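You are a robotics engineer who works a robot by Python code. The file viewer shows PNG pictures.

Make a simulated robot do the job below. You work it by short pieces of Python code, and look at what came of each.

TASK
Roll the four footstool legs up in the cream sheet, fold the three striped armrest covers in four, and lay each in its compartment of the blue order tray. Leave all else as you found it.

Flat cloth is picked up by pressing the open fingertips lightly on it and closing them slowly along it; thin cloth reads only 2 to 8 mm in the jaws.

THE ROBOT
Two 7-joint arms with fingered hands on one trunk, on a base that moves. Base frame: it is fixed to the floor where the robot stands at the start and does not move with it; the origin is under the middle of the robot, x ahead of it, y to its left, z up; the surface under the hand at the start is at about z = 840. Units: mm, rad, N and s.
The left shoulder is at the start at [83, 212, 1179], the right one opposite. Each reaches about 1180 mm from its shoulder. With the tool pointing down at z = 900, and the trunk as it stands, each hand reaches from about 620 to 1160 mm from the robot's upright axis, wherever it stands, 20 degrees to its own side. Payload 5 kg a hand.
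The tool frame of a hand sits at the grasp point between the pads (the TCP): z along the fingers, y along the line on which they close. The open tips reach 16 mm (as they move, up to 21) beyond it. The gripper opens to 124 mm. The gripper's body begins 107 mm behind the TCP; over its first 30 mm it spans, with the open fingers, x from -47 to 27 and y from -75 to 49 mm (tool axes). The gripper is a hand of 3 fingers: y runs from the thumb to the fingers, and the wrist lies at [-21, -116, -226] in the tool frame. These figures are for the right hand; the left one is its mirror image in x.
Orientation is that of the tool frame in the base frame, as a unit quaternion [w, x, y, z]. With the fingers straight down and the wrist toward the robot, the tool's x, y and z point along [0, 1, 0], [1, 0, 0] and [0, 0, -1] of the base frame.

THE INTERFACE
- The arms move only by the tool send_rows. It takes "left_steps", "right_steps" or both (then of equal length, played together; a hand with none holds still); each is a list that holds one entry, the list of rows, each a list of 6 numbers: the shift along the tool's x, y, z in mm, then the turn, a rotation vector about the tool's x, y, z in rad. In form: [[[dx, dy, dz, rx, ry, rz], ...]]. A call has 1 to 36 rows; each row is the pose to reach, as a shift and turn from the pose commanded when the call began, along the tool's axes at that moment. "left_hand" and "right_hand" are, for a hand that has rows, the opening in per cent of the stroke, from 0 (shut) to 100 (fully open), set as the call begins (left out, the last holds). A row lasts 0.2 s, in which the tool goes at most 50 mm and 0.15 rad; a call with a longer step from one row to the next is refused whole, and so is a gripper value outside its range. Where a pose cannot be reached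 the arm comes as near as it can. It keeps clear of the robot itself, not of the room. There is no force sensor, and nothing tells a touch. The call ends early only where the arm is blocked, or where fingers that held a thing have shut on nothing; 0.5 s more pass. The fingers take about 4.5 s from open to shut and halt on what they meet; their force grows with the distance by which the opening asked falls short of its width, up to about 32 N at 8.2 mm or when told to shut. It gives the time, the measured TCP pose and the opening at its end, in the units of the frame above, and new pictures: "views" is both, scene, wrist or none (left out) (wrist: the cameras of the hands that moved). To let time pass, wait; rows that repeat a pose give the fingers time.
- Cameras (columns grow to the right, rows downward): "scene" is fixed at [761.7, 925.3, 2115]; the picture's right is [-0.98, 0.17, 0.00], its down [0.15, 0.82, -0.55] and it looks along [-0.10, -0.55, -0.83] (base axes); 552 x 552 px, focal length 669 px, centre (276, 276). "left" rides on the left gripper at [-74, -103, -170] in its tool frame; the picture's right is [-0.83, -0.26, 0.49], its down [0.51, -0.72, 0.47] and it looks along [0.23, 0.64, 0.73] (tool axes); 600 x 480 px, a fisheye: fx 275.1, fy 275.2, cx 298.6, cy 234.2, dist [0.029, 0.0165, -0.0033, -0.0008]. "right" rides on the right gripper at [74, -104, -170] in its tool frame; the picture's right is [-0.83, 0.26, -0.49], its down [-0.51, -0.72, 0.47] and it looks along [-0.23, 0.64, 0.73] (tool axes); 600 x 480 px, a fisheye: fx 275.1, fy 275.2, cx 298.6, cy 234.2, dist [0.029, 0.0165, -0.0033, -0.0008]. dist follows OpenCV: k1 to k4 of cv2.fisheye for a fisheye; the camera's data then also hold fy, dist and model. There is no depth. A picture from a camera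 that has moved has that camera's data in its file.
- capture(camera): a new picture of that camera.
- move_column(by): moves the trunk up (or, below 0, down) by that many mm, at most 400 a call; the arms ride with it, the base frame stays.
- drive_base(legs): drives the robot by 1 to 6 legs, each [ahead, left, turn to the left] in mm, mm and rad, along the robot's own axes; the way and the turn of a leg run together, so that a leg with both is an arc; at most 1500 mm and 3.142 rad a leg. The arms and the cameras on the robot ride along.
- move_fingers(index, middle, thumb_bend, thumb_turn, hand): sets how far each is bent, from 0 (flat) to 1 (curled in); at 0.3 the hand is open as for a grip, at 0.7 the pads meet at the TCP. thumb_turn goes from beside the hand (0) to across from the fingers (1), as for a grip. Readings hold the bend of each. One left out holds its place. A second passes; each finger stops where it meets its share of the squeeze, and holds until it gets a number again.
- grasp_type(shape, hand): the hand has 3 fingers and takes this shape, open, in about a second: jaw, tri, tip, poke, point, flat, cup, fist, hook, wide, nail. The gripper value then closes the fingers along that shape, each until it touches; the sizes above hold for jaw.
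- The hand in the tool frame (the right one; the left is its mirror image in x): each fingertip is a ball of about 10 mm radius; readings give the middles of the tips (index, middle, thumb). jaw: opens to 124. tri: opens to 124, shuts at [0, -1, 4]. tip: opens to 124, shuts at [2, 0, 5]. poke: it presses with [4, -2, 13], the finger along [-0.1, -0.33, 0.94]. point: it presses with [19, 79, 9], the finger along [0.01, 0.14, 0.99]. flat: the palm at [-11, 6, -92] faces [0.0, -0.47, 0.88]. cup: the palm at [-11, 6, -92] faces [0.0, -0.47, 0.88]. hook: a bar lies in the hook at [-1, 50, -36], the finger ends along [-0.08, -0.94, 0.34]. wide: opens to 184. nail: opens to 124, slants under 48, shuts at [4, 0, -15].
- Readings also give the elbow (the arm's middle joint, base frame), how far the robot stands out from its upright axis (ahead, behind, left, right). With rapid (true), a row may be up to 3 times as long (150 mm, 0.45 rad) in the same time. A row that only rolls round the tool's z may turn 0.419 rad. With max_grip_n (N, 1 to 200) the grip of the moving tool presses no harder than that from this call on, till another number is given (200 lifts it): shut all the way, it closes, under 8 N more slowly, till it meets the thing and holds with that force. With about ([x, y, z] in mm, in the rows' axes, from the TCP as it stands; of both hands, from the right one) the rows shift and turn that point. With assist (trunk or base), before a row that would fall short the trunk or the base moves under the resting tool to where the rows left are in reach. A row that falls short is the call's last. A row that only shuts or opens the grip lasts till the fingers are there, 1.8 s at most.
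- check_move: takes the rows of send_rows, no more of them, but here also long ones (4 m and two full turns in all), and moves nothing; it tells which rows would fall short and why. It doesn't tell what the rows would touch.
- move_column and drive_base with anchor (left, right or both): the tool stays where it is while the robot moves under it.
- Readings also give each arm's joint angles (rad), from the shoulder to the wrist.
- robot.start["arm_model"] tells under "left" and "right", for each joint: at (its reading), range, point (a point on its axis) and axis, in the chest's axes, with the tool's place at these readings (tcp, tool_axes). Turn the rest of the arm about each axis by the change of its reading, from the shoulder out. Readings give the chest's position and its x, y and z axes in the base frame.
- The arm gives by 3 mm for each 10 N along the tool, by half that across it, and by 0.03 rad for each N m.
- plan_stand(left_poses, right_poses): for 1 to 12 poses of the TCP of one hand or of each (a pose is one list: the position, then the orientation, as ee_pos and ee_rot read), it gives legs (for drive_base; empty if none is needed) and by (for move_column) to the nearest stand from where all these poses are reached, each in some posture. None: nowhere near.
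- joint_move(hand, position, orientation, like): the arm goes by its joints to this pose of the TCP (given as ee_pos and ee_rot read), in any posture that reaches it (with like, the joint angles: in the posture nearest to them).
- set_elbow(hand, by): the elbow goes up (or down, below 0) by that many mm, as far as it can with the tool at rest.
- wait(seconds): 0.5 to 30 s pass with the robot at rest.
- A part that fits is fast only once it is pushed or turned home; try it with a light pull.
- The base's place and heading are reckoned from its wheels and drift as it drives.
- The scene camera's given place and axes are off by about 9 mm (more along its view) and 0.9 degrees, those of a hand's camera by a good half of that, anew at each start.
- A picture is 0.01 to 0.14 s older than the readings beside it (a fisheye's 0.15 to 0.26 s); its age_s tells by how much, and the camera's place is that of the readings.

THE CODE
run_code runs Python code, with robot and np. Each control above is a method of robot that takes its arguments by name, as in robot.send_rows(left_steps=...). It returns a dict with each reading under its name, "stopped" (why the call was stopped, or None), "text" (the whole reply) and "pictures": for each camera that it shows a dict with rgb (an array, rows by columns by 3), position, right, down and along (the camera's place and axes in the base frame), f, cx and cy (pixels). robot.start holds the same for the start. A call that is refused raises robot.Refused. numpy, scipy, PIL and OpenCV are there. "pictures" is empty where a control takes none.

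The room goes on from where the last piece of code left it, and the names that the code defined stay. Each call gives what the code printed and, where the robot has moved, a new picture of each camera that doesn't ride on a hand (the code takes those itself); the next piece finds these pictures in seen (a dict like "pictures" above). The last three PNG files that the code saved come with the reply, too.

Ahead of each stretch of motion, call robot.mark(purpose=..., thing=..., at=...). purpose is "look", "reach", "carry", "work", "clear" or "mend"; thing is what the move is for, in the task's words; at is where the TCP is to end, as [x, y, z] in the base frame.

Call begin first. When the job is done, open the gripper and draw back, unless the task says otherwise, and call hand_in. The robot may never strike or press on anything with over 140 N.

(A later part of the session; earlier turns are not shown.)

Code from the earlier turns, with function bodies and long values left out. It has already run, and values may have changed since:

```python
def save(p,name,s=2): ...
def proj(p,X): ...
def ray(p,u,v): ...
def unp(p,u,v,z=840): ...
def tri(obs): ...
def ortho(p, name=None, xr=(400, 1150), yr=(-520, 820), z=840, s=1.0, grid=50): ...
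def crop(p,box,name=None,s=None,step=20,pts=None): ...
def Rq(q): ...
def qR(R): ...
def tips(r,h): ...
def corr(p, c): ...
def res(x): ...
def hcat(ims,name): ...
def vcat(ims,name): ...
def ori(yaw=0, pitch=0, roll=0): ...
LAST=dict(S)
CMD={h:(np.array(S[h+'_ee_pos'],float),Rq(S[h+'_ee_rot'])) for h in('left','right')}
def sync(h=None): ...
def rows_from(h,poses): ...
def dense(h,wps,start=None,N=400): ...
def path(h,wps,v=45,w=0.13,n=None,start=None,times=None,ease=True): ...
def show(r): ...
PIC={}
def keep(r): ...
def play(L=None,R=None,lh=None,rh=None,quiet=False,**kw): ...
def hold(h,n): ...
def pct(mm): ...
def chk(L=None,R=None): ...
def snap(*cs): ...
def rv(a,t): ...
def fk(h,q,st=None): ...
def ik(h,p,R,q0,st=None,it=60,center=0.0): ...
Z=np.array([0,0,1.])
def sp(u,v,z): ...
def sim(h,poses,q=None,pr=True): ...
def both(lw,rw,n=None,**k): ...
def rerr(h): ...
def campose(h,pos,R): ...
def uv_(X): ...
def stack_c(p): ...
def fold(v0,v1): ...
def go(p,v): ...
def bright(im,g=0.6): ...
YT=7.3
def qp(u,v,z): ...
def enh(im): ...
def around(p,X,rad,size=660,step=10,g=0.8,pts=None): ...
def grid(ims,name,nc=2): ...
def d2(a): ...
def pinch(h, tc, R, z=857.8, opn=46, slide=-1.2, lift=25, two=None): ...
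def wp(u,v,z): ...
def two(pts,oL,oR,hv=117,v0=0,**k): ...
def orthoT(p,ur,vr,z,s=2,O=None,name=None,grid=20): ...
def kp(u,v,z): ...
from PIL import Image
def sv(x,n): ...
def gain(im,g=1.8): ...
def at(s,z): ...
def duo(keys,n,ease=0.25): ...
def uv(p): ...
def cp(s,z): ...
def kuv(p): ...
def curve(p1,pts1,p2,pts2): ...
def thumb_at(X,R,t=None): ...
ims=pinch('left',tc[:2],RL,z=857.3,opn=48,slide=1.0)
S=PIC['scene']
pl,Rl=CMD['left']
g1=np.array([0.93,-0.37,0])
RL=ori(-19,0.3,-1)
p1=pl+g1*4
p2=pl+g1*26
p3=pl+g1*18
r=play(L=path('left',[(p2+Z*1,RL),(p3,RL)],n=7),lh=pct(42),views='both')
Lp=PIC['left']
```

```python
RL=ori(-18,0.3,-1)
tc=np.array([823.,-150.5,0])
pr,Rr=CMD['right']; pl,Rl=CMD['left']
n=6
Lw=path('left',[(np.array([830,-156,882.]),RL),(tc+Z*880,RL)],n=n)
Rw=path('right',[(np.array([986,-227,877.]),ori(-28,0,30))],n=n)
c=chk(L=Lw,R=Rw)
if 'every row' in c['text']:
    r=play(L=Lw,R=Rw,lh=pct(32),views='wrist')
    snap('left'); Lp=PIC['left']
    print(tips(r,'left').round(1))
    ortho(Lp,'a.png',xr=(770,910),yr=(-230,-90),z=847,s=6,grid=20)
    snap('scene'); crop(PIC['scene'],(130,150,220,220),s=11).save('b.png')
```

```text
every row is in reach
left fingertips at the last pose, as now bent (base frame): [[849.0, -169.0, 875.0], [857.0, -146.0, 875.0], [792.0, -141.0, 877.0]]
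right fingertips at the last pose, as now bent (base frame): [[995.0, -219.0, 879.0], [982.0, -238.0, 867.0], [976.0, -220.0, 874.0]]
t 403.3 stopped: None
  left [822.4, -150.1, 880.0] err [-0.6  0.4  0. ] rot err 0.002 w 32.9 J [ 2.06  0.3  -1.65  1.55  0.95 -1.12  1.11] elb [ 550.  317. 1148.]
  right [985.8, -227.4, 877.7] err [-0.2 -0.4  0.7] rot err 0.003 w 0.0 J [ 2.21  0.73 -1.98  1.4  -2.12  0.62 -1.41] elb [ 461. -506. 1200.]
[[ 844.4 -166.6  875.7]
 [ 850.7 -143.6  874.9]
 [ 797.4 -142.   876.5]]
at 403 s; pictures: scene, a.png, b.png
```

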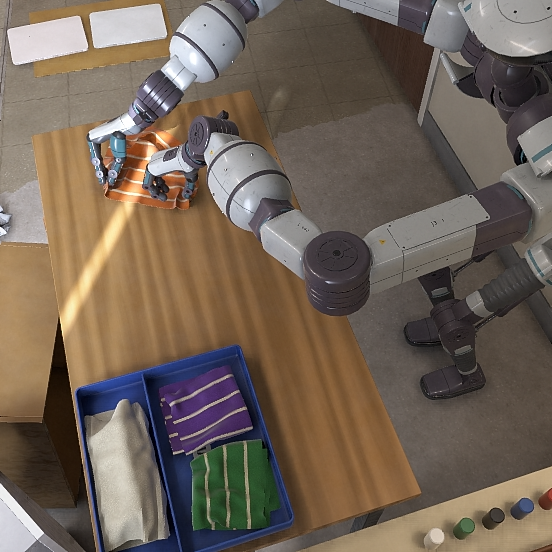

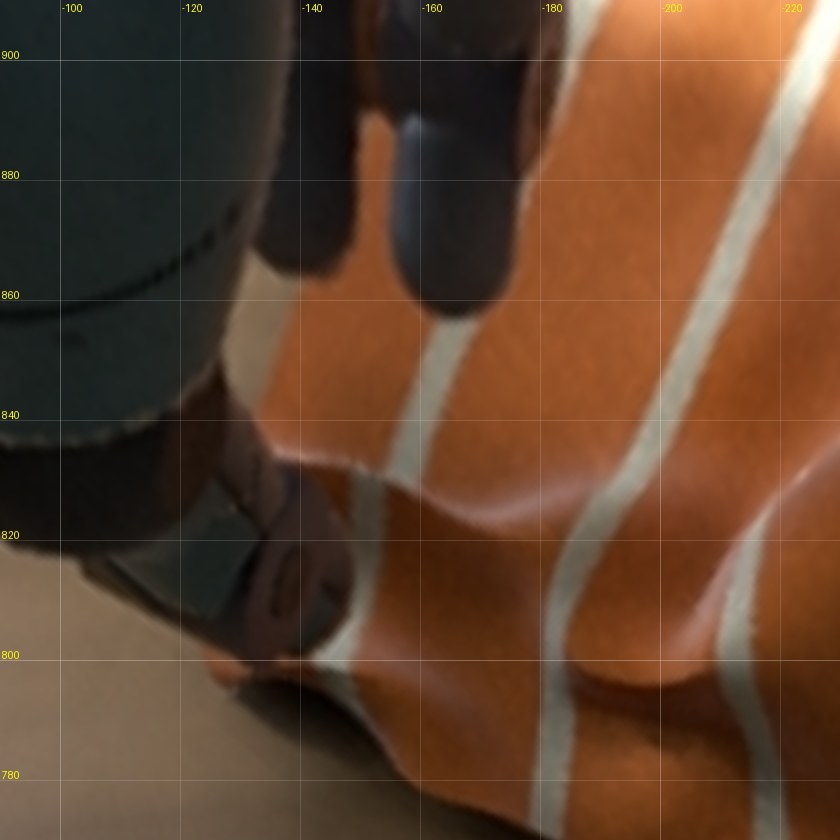

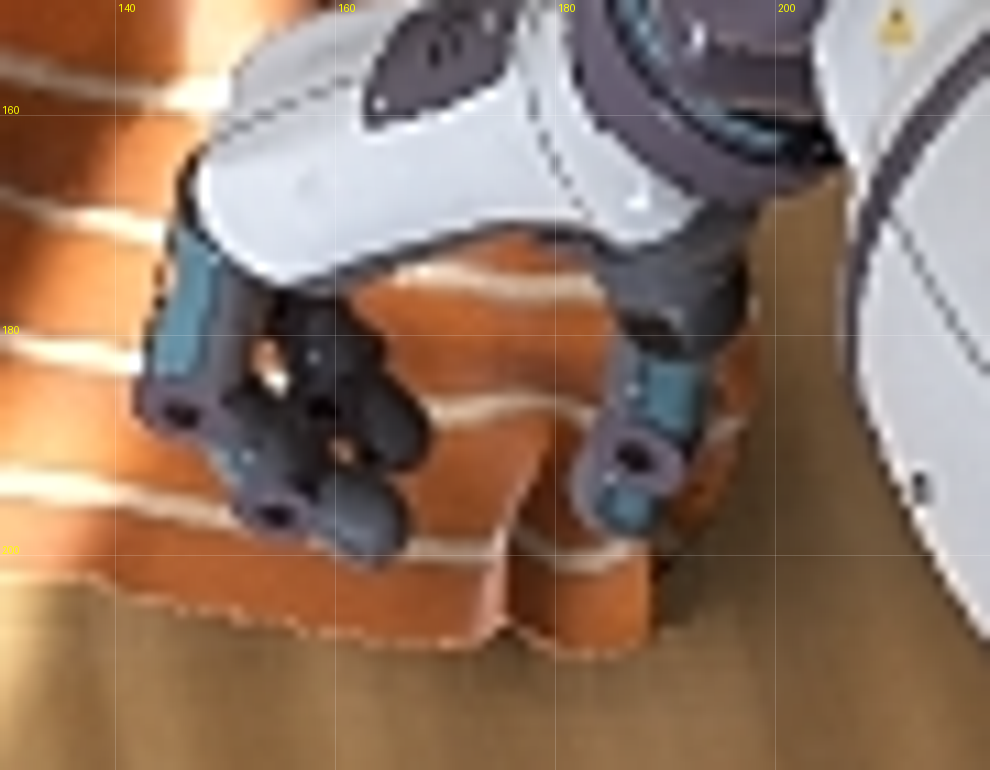

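```python
tc=np.array([825.5,-152.,0])
ims=pinch('left',tc[:2],RL,z=857.3,opn=32,slide=0)
p=CMD['left'][0].copy()
r=play(L=path('left',[(p+np.array([0,3,35.]),RL)],v=12),views='both')
snap('left','scene')
hcat([gain(i.crop((220,200,420,380)).resize((600,540),Image.LANCZOS),1.5) for i in list(ims)+[Image.fromarray(PIC['left']['rgb'])]],'a.png')
crop(PIC['scene'],(130,150,220,220),s=11).save('b.png')
print(LAST['left_fingertips'])
```

```text
down [824.6, -152.1, 860.3] [855.9 855.2 856.8] [ 0.0014  0.0023 -0.0015]
shut [824.8, -152.8, 860.1] 0.0 [[-7.8, 4.2, 4.4], [17.0, 3.0, 5.1], [1.7, -12.0, 2.9]]
t 409.1 stopped: None
  left [825.0, -149.2, 892.7] err [-0.5 -0.2  0.1] rot err 0.001 w 0.0 J [ 2.07  0.3  -1.64  1.55  0.96 -1.13  1.1 ] elb [ 550.  317. 1154.]
  right [985.9, -227.6, 877.9] err [-0.1 -0.6  0.9] rot err 0.003 w 0.0 J [ 2.21  0.73 -1.98  1.39 -2.12  0.62 -1.41] elb [ 461. -506. 1200.]
[[-12.3, 2.1, 3.4], [17.0, 3.0, 5.1], [1.7, -10.9, 3.6]]
at 409 s; pictures: scene, a.png, b.png
```

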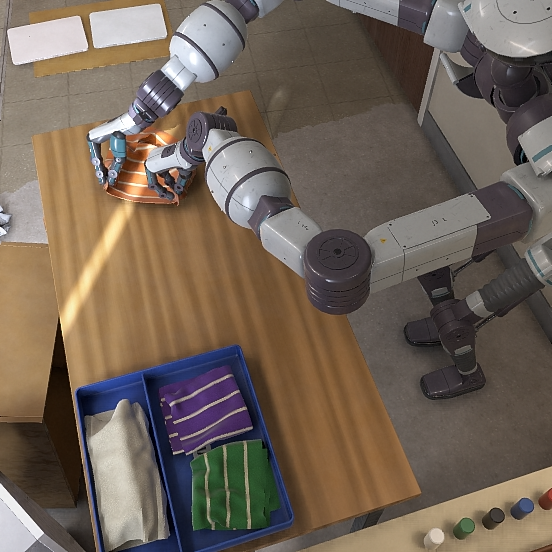

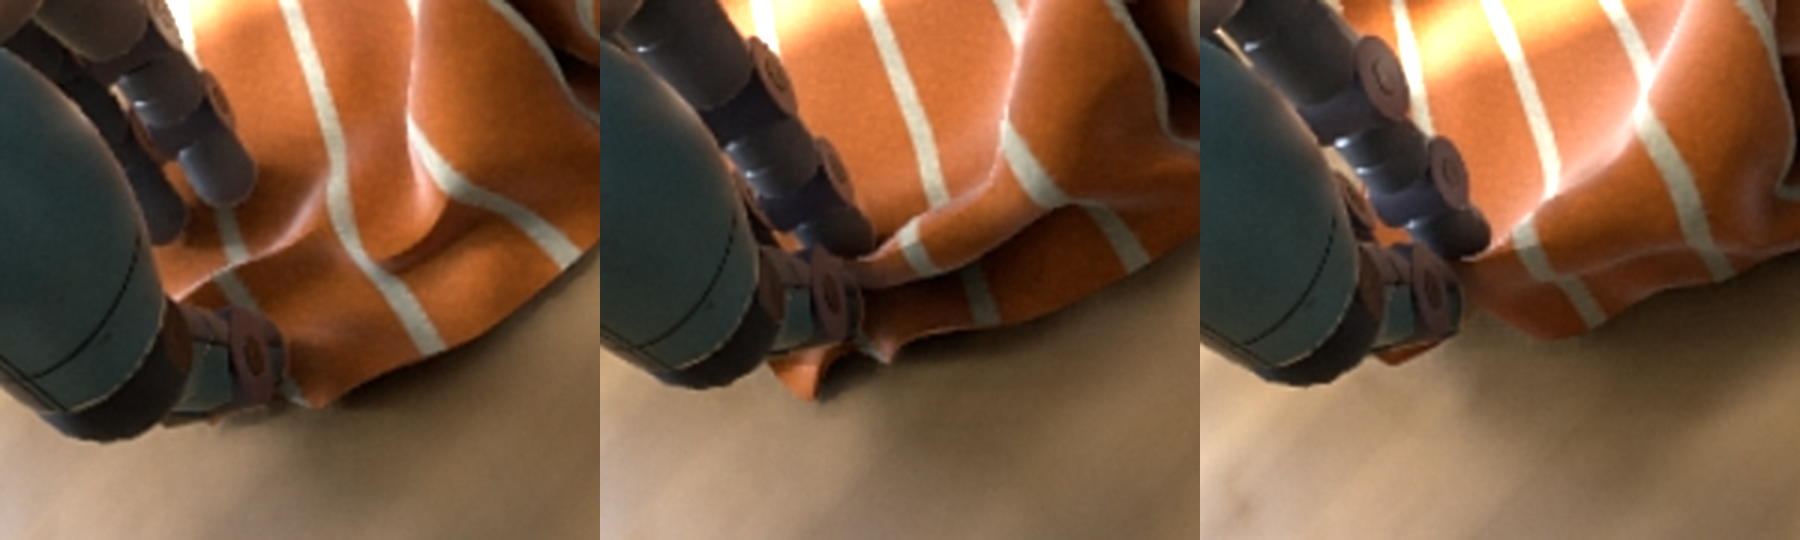

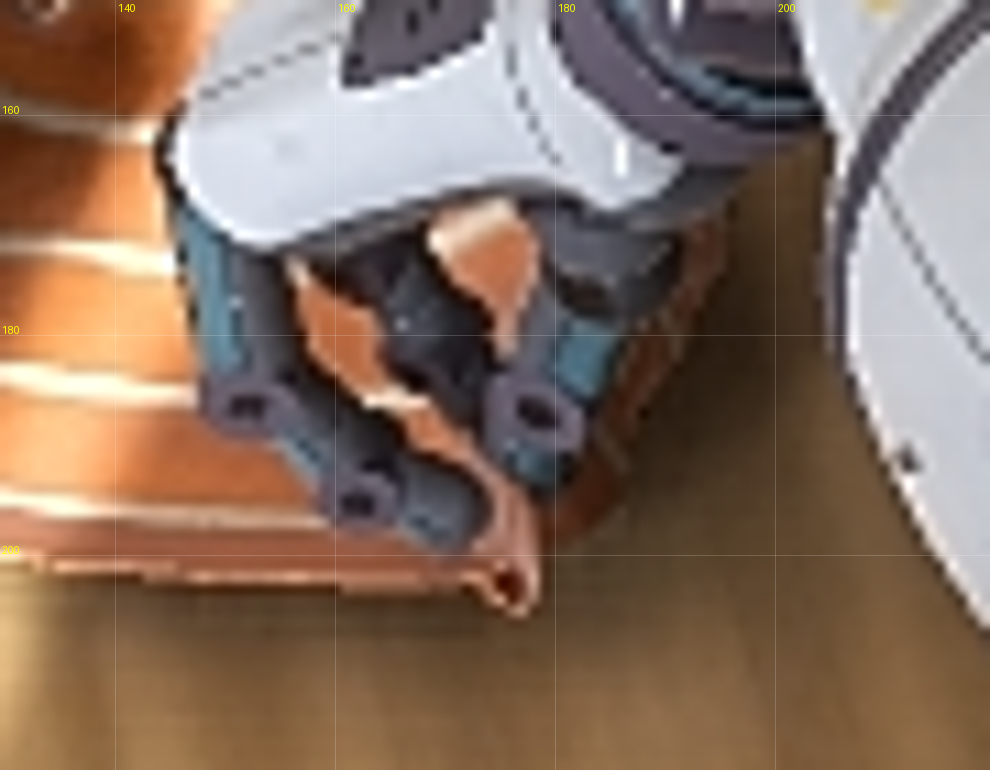

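```python
V0=-35; A=90+YT
oL=ori(YT-90,0,8); oR=ori(YT-90,-16,12)
keys=[(0.3,np.array([895,-140,985.]),140,186,ori(-36,0,0),ori(-42,-4,24)),
      (0.66,np.array([890,-30,1110.]),116,192,ori(-62,0,4),ori(-64,-12,16)),
      (1.0,wp(95,V0,1185),A,196,oL,oR)]
Lw,Rw=duo(keys,n=18,ease=0.35)
c=chk(L=Lw,R=Rw); sim('left',Lw); sim('right',Rw)
def clear(Lw,Rw):
    # rough spheres: wrist, hand back, knuckles, camera, thumb base
    def sph(h,p,R):
        s=1 if h=='right' else -1
        P=[((-21*s,-116,-226),58),((-10*s,-40,-150),45),((-5*s,30,-110),35),((-4*s,60,-65),25),((74*s,-104,-170),27),((10*s,-55,-95),28)]
        return [(p+R.apply(np.array(a,float)),r) for a,r in P]
    out=[]
    for (pl,Rl),(pr,Rr) in zip(Lw,Rw):
        out.append(round(min(np.linalg.norm(a-b)-ra-rb for a,ra in sph('left',pl,Rl) for b,rb in sph('right',pr,Rr))))
    return out
print(clear([CMD['left']],[CMD['right']]),clear(Lw,Rw))
```

```text
every row is in reach
left fingertips at the last pose, as now bent (base frame): [[875.0, 171.0, 1179.0], [904.0, 174.0, 1182.0], [887.0, 186.0, 1182.0]]
right fingertips at the last pose, as now bent (base frame): [[922.0, -21.0, 1182.0], [897.0, -21.0, 1178.0], [910.0, -7.0, 1185.0]]
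left max err 0.0 0.000 lowest elbow [ 548.  327. 1160.] end q [ 2.26  0.62 -1.29  1.13  1.95 -1.45 -0.91] end elbow [ 487.  460. 1248.]
right max err 0.0 0.000 lowest elbow [ 461. -505. 1208.] end q [ 2.57  0.22 -1.84  1.1  -1.52  1.72 -0.87] end elbow [ 513. -283. 1378.]
[17] [21, 25, 30, 33, 36, 38, 41, 44, 47, 50, 53, 55, 57, 59, 61, 62, 63, 64]
at 413 s; pictures: scene
```

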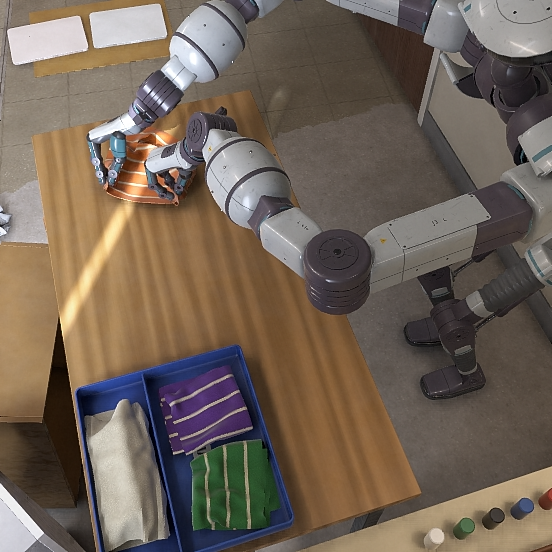

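```python
robot.mark(purpose='work',thing='orange armrest cover',at=[float(x) for x in Lw[-1][0].round()])
r=play(L=Lw,R=Rw,views='both')
snap('scene','left','right')
S,Lp,Rp=PIC['scene'],PIC['left'],PIC['right']
crop(S,(80,120,240,330),s=5).save('a.png')
Image.fromarray(Lp['rgb']).resize((1200,960),Image.LANCZOS).save('l.png')
Image.fromarray(Rp['rgb']).resize((1200,960),Image.LANCZOS).save('r.png')
```

```text
t 417.3 stopped: None
  left [885.2, 174.4, 1184.4] err [-1.  -0.2 -0.6] rot err 0.002 w 0.0 J [ 2.26  0.62 -1.27  1.13  1.94 -1.45 -0.91] elb [ 488.  460. 1246.]
  right [910.3, -20.9, 1185.7] err [-0.8 -1.   0.7] rot err 0.003 w 0.0 J [ 2.58  0.22 -1.85  1.11 -1.51  1.71 -0.87] elb [ 511. -284. 1382.]
at 418 s; pictures: scene, a.png, l.png, r.png
```

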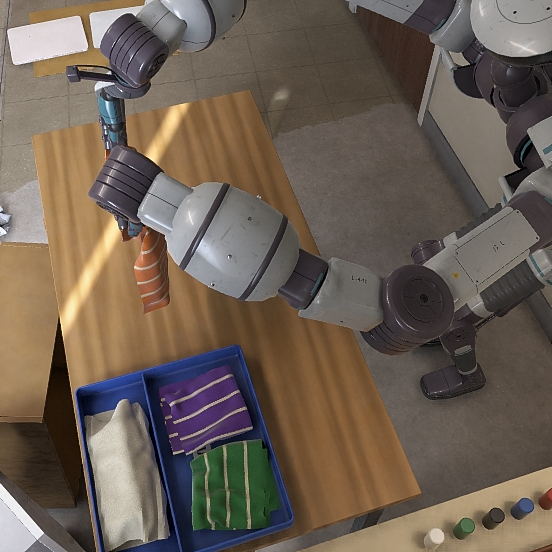

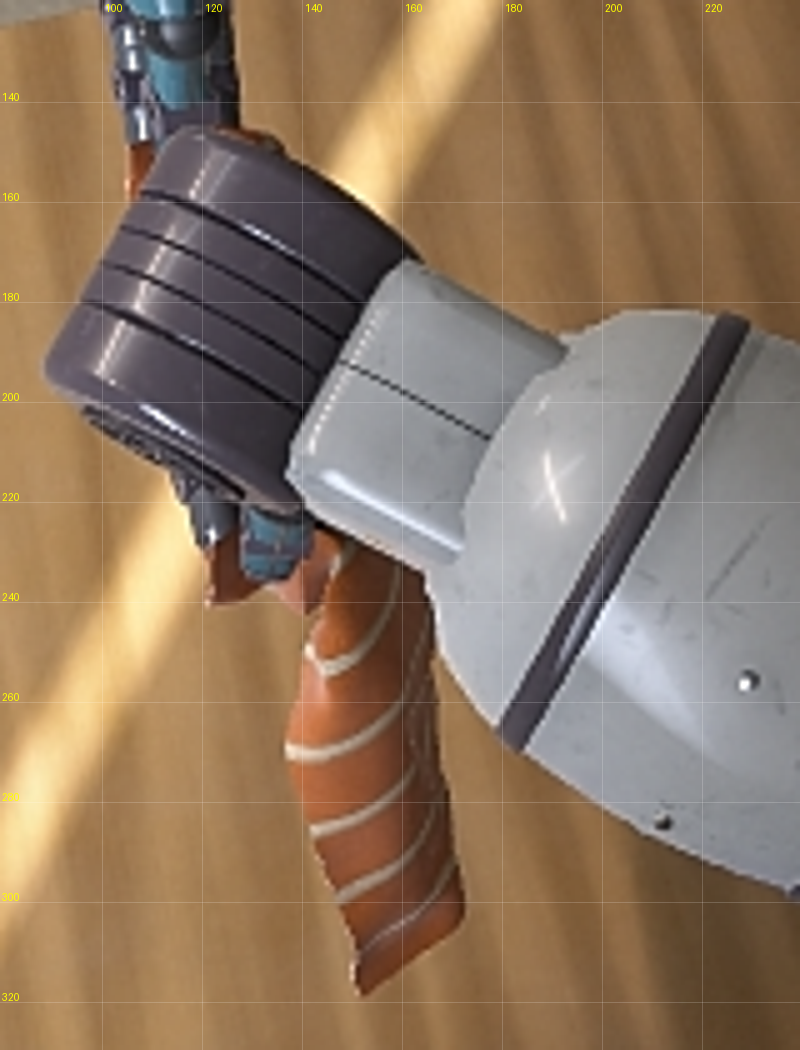

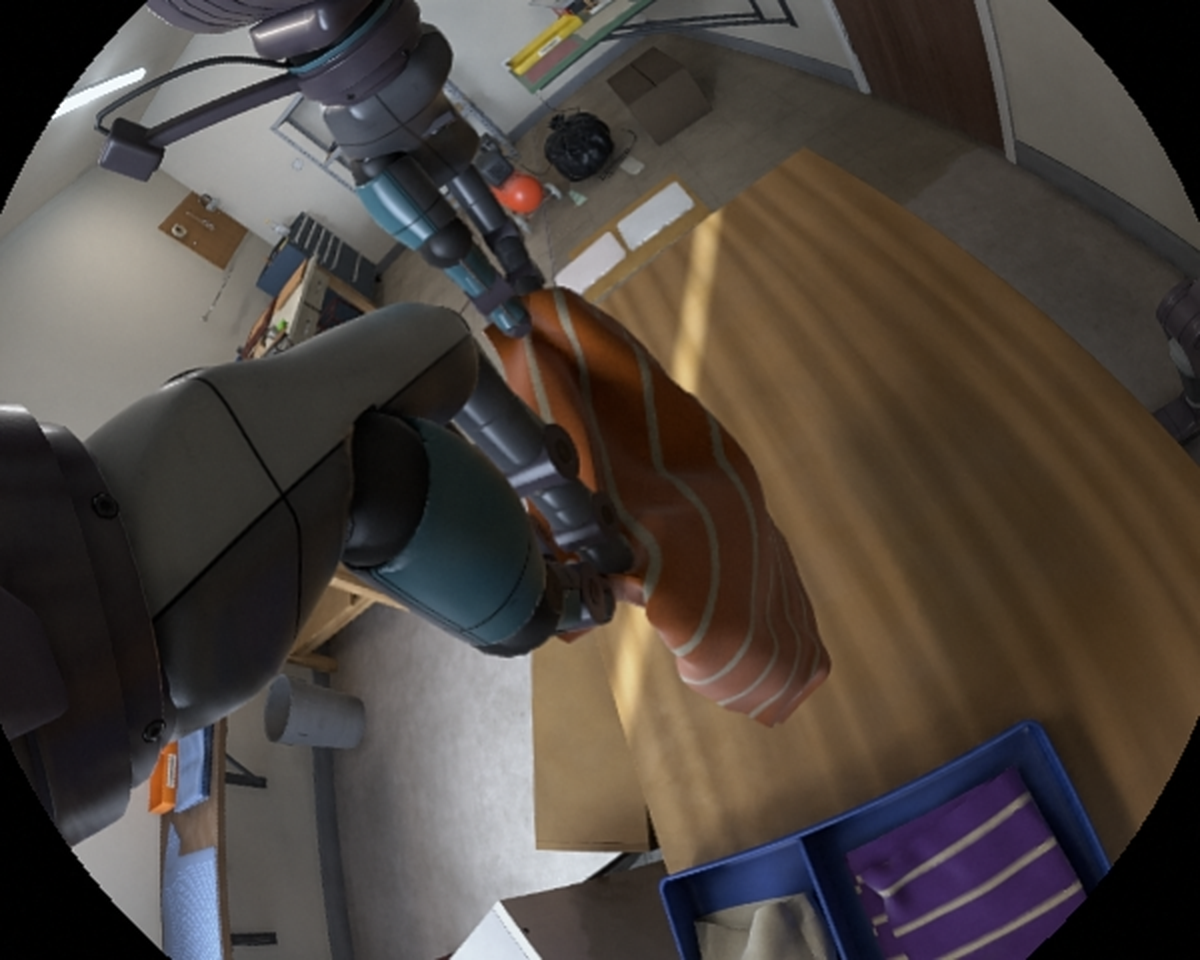

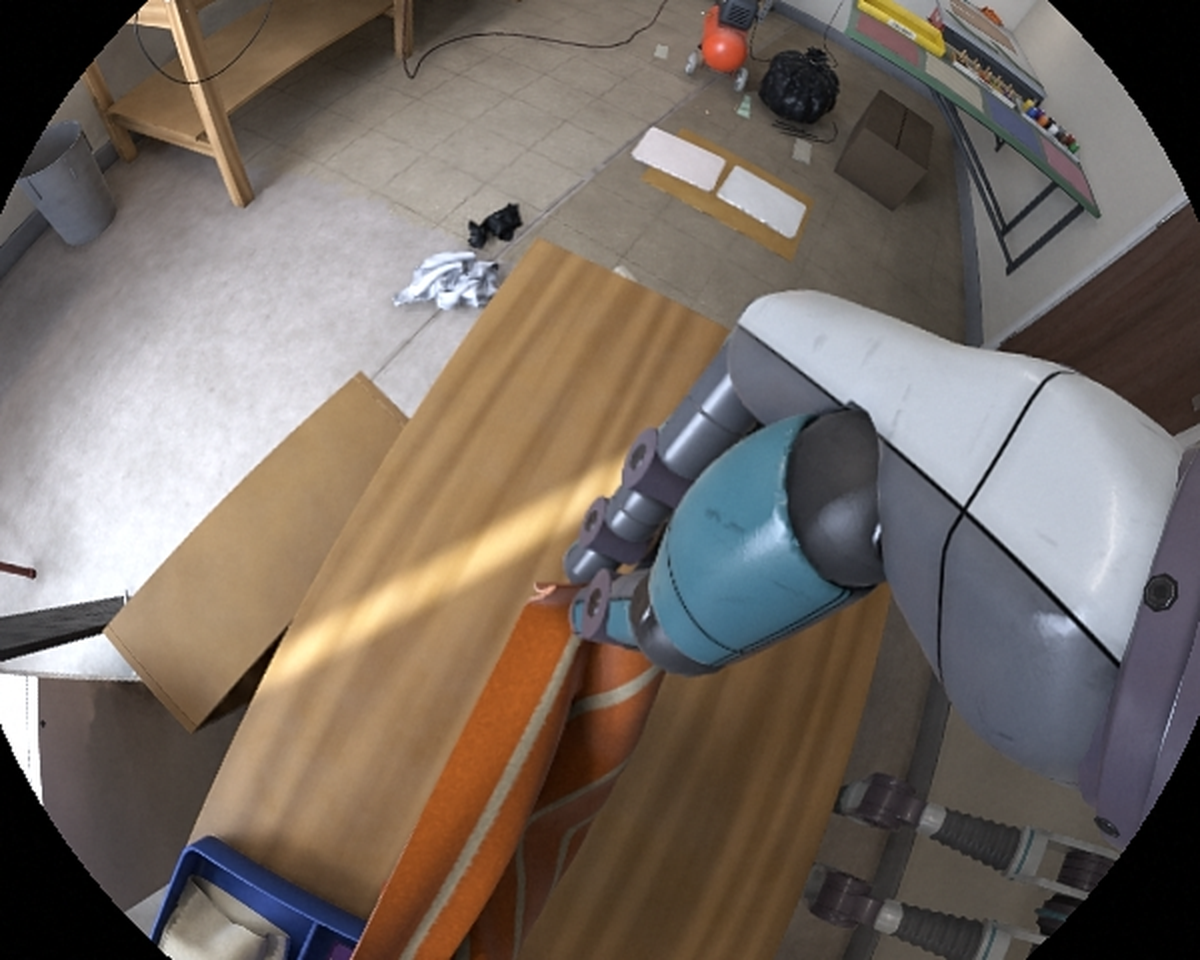

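```python
snap('scene','left','right')
S,Lp,Rp=PIC['scene'],PIC['left'],PIC['right']
gain(crop(Lp,(230,130,430,375),s=4),1.4).save('b.png')
crop(S,(115,215,185,325),s=8).save('a.png')
X,e=tri([(S,151.5,318.5),(Lp,386,362)]); print(uv(X).round(),e)
X,e=tri([(S,172.5,302),(Lp,414,336)]); print(uv(X).round(),e)
# stripe 1 sag
Rs=np.array([(288,319),(272,350),(250,392),(228,435),(205,478)]); tt=np.linspace(0,4,200); Rs2=np.c_[np.interp(tt,range(5),Rs[:,0]),np.interp(tt,range(5),Rs[:,1])]
for l in [(264,172),(268,188),(273,205)]:
    b=min((tri([(Lp,*l),(Rp,*q)]) for q in Rs2),key=lambda x:x[1].sum()); print(l,uv(b[0]).round(),b[1])
oL1=ori(YT-90,0,0); oR1=ori(YT-90,-16,0)
keys=[(0.14,wp(100,V0,1140),A,198,oL,oR),(0.28,wp(68,V0,1108),A,198,ori(YT-90,0,5),ori(YT-90,-16,8)),(0.52,wp(-10,V0,1050),A,198,oL1,oR1),(0.75,wp(-88,V0,992),A,198,oL1,oR1),(0.9,wp(-140,V0,958),A,198,oL1,oR1),(1.0,wp(-175,V0,944),A,198,oL1,oR1)]
Lw,Rw=duo(keys,n=20)
c=chk(L=Lw,R=Rw); sim('left',Lw); sim('right',Rw); print(clear(Lw,Rw))
```

```text
[118. 108. 936.] [5.6 5.6]
[ 65.  91. 946.] [1.3 1.3]
(264, 172) [  95. -108. 1170.] [1.1 1.1]
(268, 188) [  97.  -82. 1167.] [0. 0.]
(273, 205) [  98.  -53. 1165.] [0. 0.]
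every row is in reach
left fingertips at the last pose, as now bent (base frame): [[606.0, 137.0, 940.0], [635.0, 140.0, 939.0], [618.0, 152.0, 941.0]]
right fingertips at the last pose, as now bent (base frame): [[654.0, -56.0, 938.0], [629.0, -57.0, 940.0], [642.0, -43.0, 944.0]]
left max err 0.2 0.000 lowest elbow [ 352.  606. 1137.] end q [ 1.94  1.04 -1.37  2.04  1.82 -1.08 -0.52] end elbow [ 352.  606. 1137.]
right max err 0.3 0.000 lowest elbow [ 495. -419. 1311.] end q [ 2.46  0.52 -1.94  1.97 -1.48  1.63 -0.32] end elbow [ 495. -419. 1311.]
[65, 66, 66, 66, 66, 66, 66, 66, 66, 66, 66, 66, 66, 66, 66, 66, 66, 66, 66, 66]
at 419 s; pictures: scene, b.png, a.png
```

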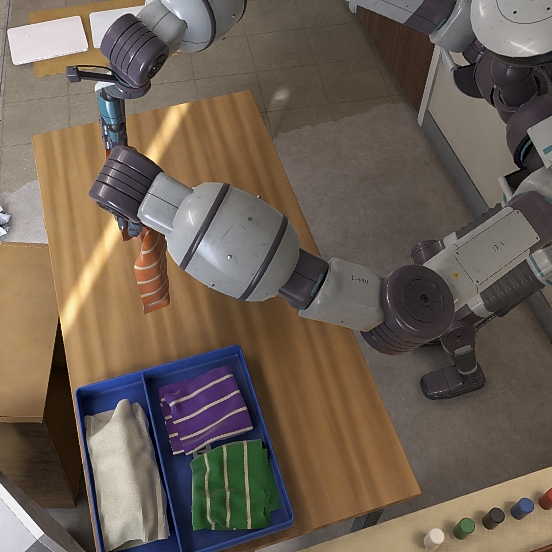

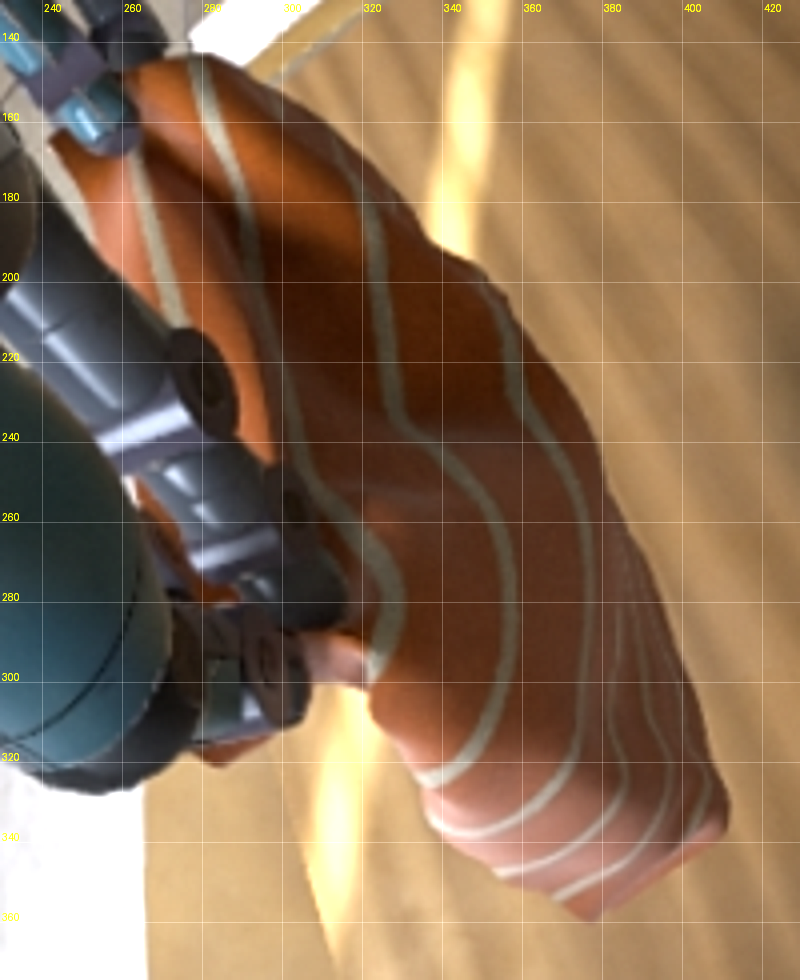

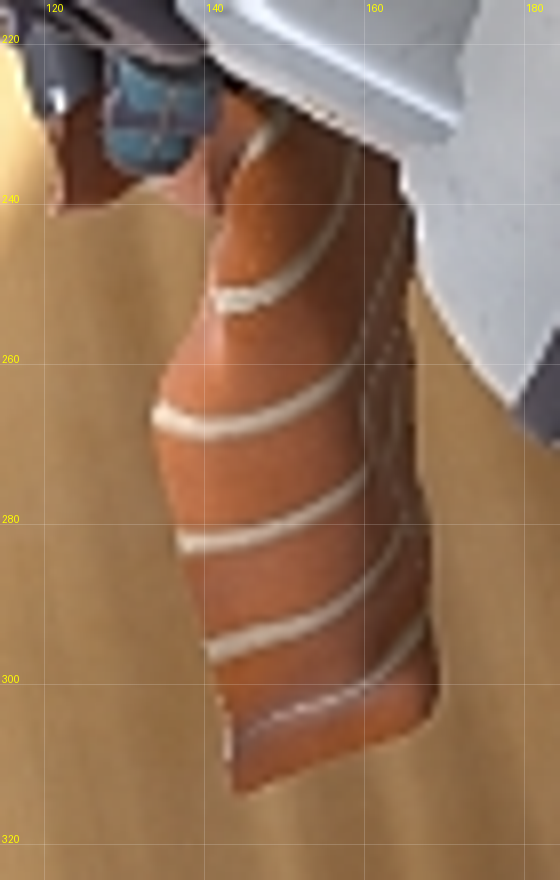

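```python
keys=[(0.14,wp(100,V0,1138),A,196,oL,oR),(0.28,wp(68,V0,1103),A,196,ori(YT-90,0,5),ori(YT-90,-16,8)),(0.52,wp(-10,V0,1045),A,196,oL1,oR1),(0.75,wp(-88,V0,988),A,196,oL1,oR1),(0.9,wp(-142,V0,955),A,196,oL1,oR1),(1.0,wp(-180,V0,942),A,196,oL1,oR1)]
Lw,Rw=duo(keys,n=20)
robot.mark(purpose='work',thing='orange armrest cover',at=[float(x) for x in Lw[-1][0].round()])
r=play(L=Lw,R=Rw,views='both')
snap('scene','left','right')
S,Lp,Rp=PIC['scene'],PIC['left'],PIC['right']
Image.fromarray(Lp['rgb']).resize((1200,960),Image.LANCZOS).save('l.png')
Image.fromarray(Rp['rgb']).resize((1200,960),Image.LANCZOS).save('r.png')
hcat([orthoT(p,(-220,120),(-230,170),845,s=2.2) for p in (S,Rp)],'o2.png')
```

```text
t 423.3 stopped: None
  left [612.5, 139.3, 942.8] err [-1.  -0.3  0.8] rot err 0.003 w 0.0 J [ 1.94  1.04 -1.38  2.05  1.81 -1.07 -0.51] elb [ 350.  608. 1137.]
  right [638.2, -55.2, 942.4] err [-0.2 -0.4  0.4] rot err 0.006 w 0.0 J [ 2.45  0.52 -1.93  1.98 -1.49  1.64 -0.3 ] elb [ 495. -421. 1308.]
at 424 s; pictures: scene, l.png, r.png, o2.png
```

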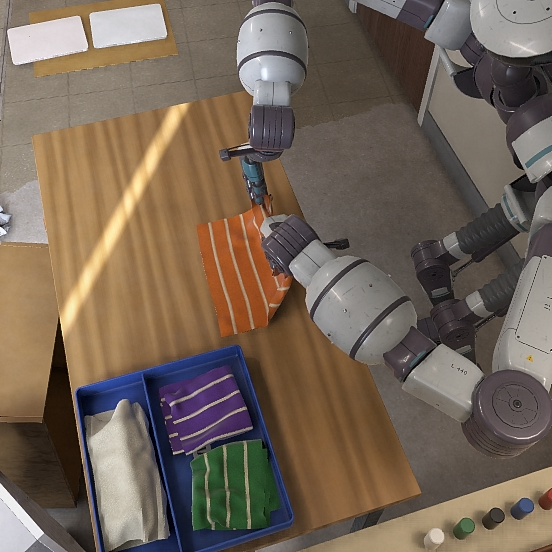

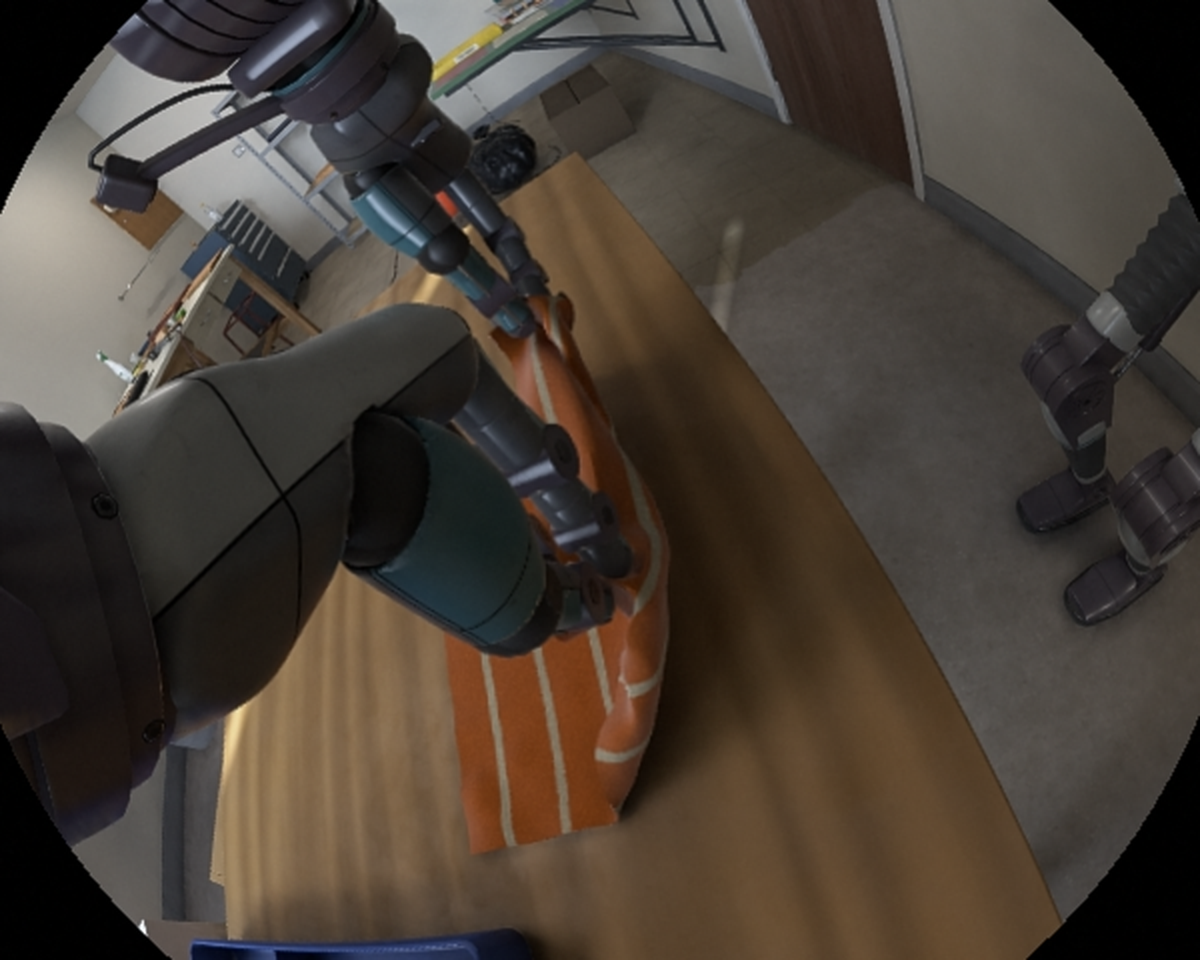

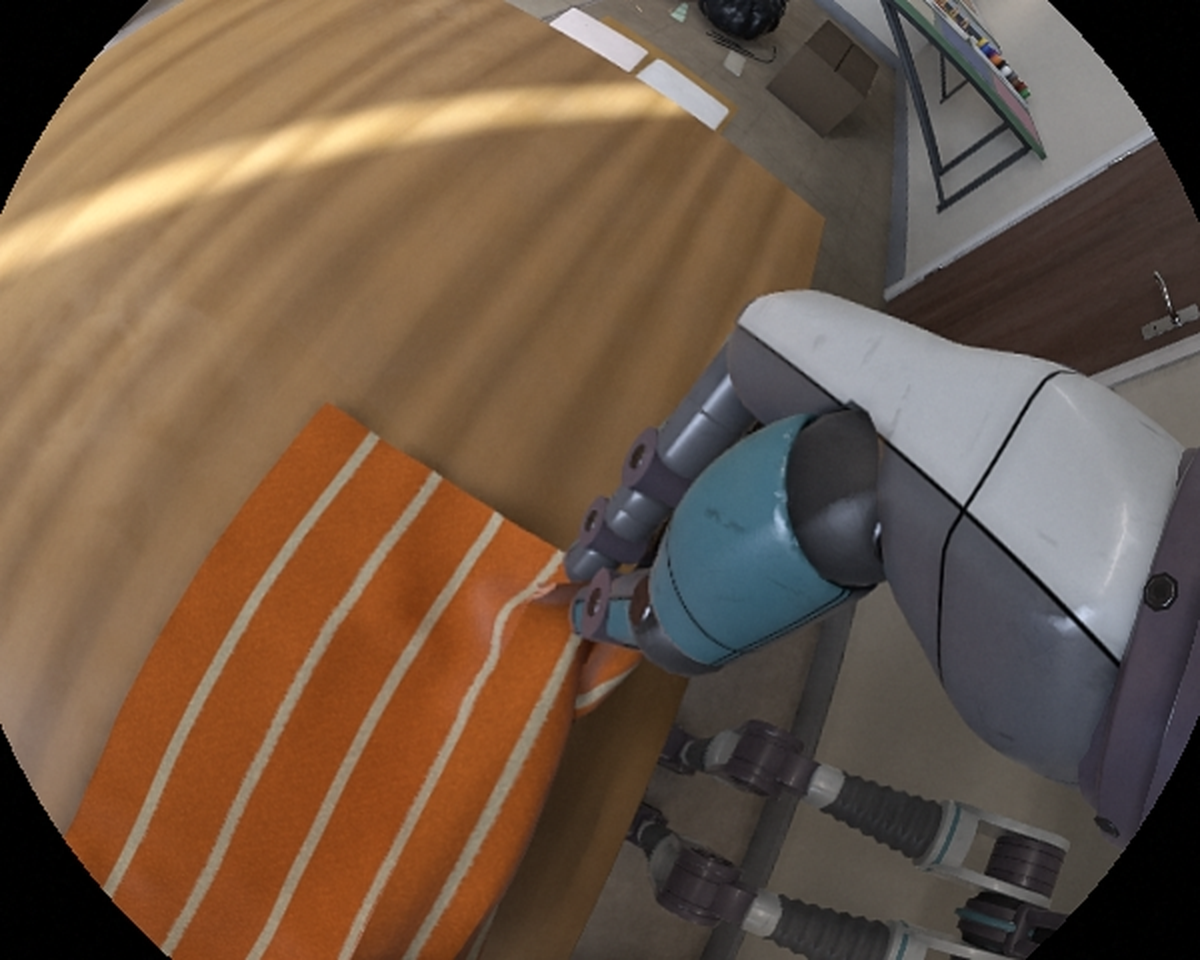

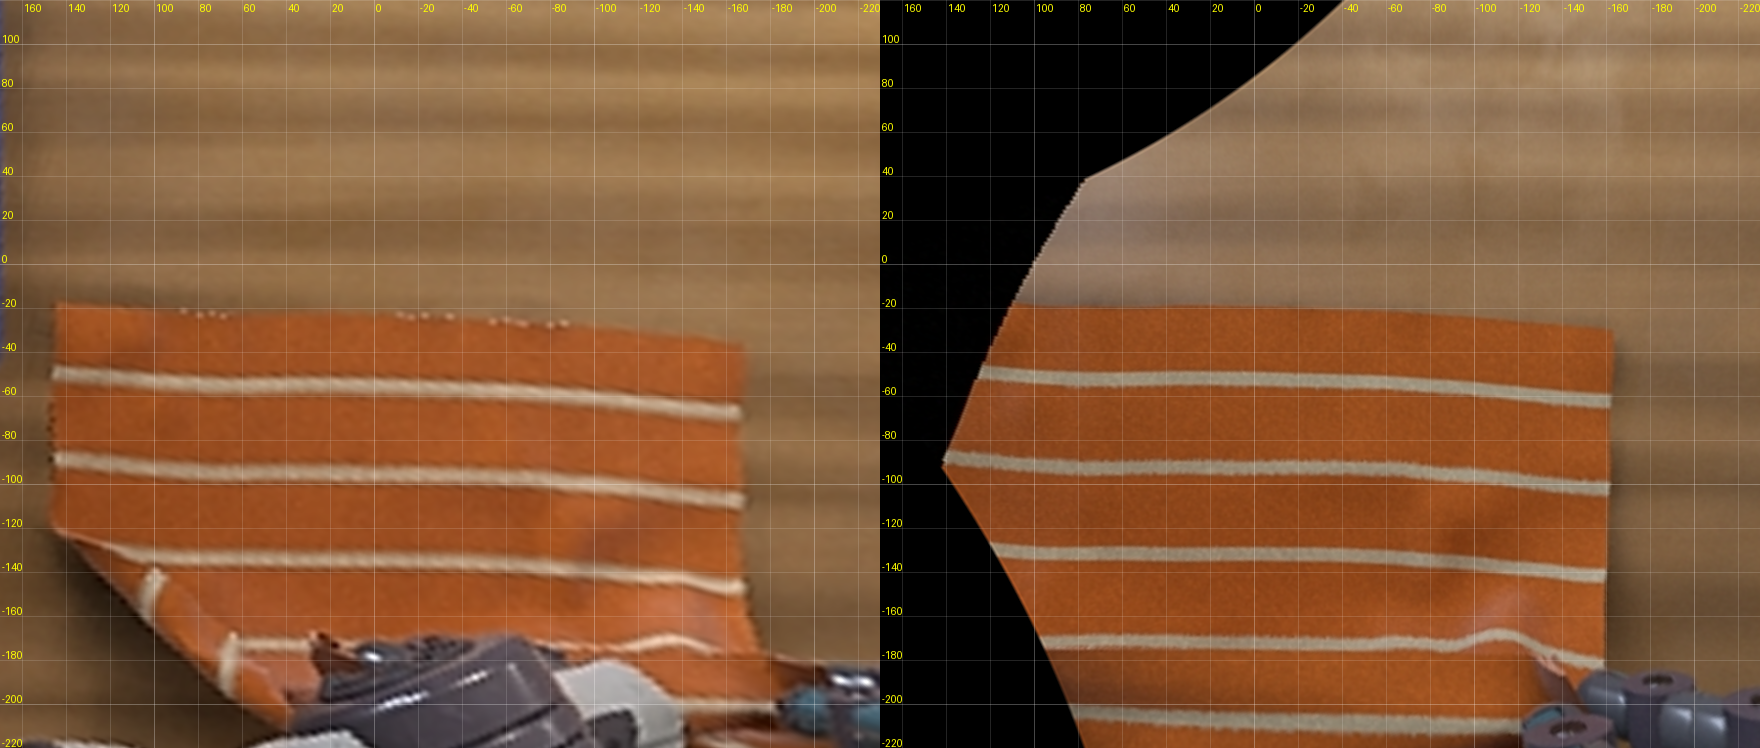

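```python
oL2=ori(YT-92,-22); oR2=ori(YT-92,-6)
keys=[(0.45,wp(-140,-20,950),A-1,197,ori(YT-91,-10),ori(YT-91,-12)),(1.0,wp(-88,-2,925),A-2,197,oL2,oR2)]
Lw,Rw=duo(keys,n=9,ease=0.4)
print(clear(Lw,Rw))
c=chk(L=Lw,R=Rw)
robot.mark(purpose='work',thing='orange armrest cover',at=[float(x) for x in wp(-42,76,872).round()])
if 'every row' in c['text']:
    r=play(L=Lw,R=Rw,views='both')
    snap('scene','left','right')
    S,Lp,Rp=PIC['scene'],PIC['left'],PIC['right']
    Image.fromarray(Lp['rgb']).resize((1200,960),Image.LANCZOS).save('l.png')
    Image.fromarray(Rp['rgb']).resize((1200,960),Image.LANCZOS).save('r.png')
    crop(S,(180,180,310,350),s=6).save('a.png')
```

```text
[62, 59, 56, 52, 45, 37, 30, 25, 20]
every row is in reach
left fingertips at the last pose, as now bent (base frame): [[691.0, 183.0, 921.0], [720.0, 185.0, 919.0], [704.0, 196.0, 927.0]]
right fingertips at the last pose, as now bent (base frame): [[733.0, -14.0, 920.0], [708.0, -13.0, 921.0], [721.0, 1.0, 923.0]]
t 425.8 stopped: None
  left [704.2, 184.5, 924.8] err [ 0.3 -0.4 -0.2] rot err 0.007 w 0.0 J [ 2.05  0.83 -1.48  1.76  1.68 -1.39 -0.56] elb [ 431.  541. 1159.]
  right [722.8, -11.4, 924.1] err [ 0.7 -0.2 -0.9] rot err 0.002 w 0.0 J [ 2.41  0.28 -1.98  1.66 -1.51  1.73 -0.37] elb [ 536. -314. 1299.]
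at 426 s; pictures: scene, l.png, r.png, a.png
```

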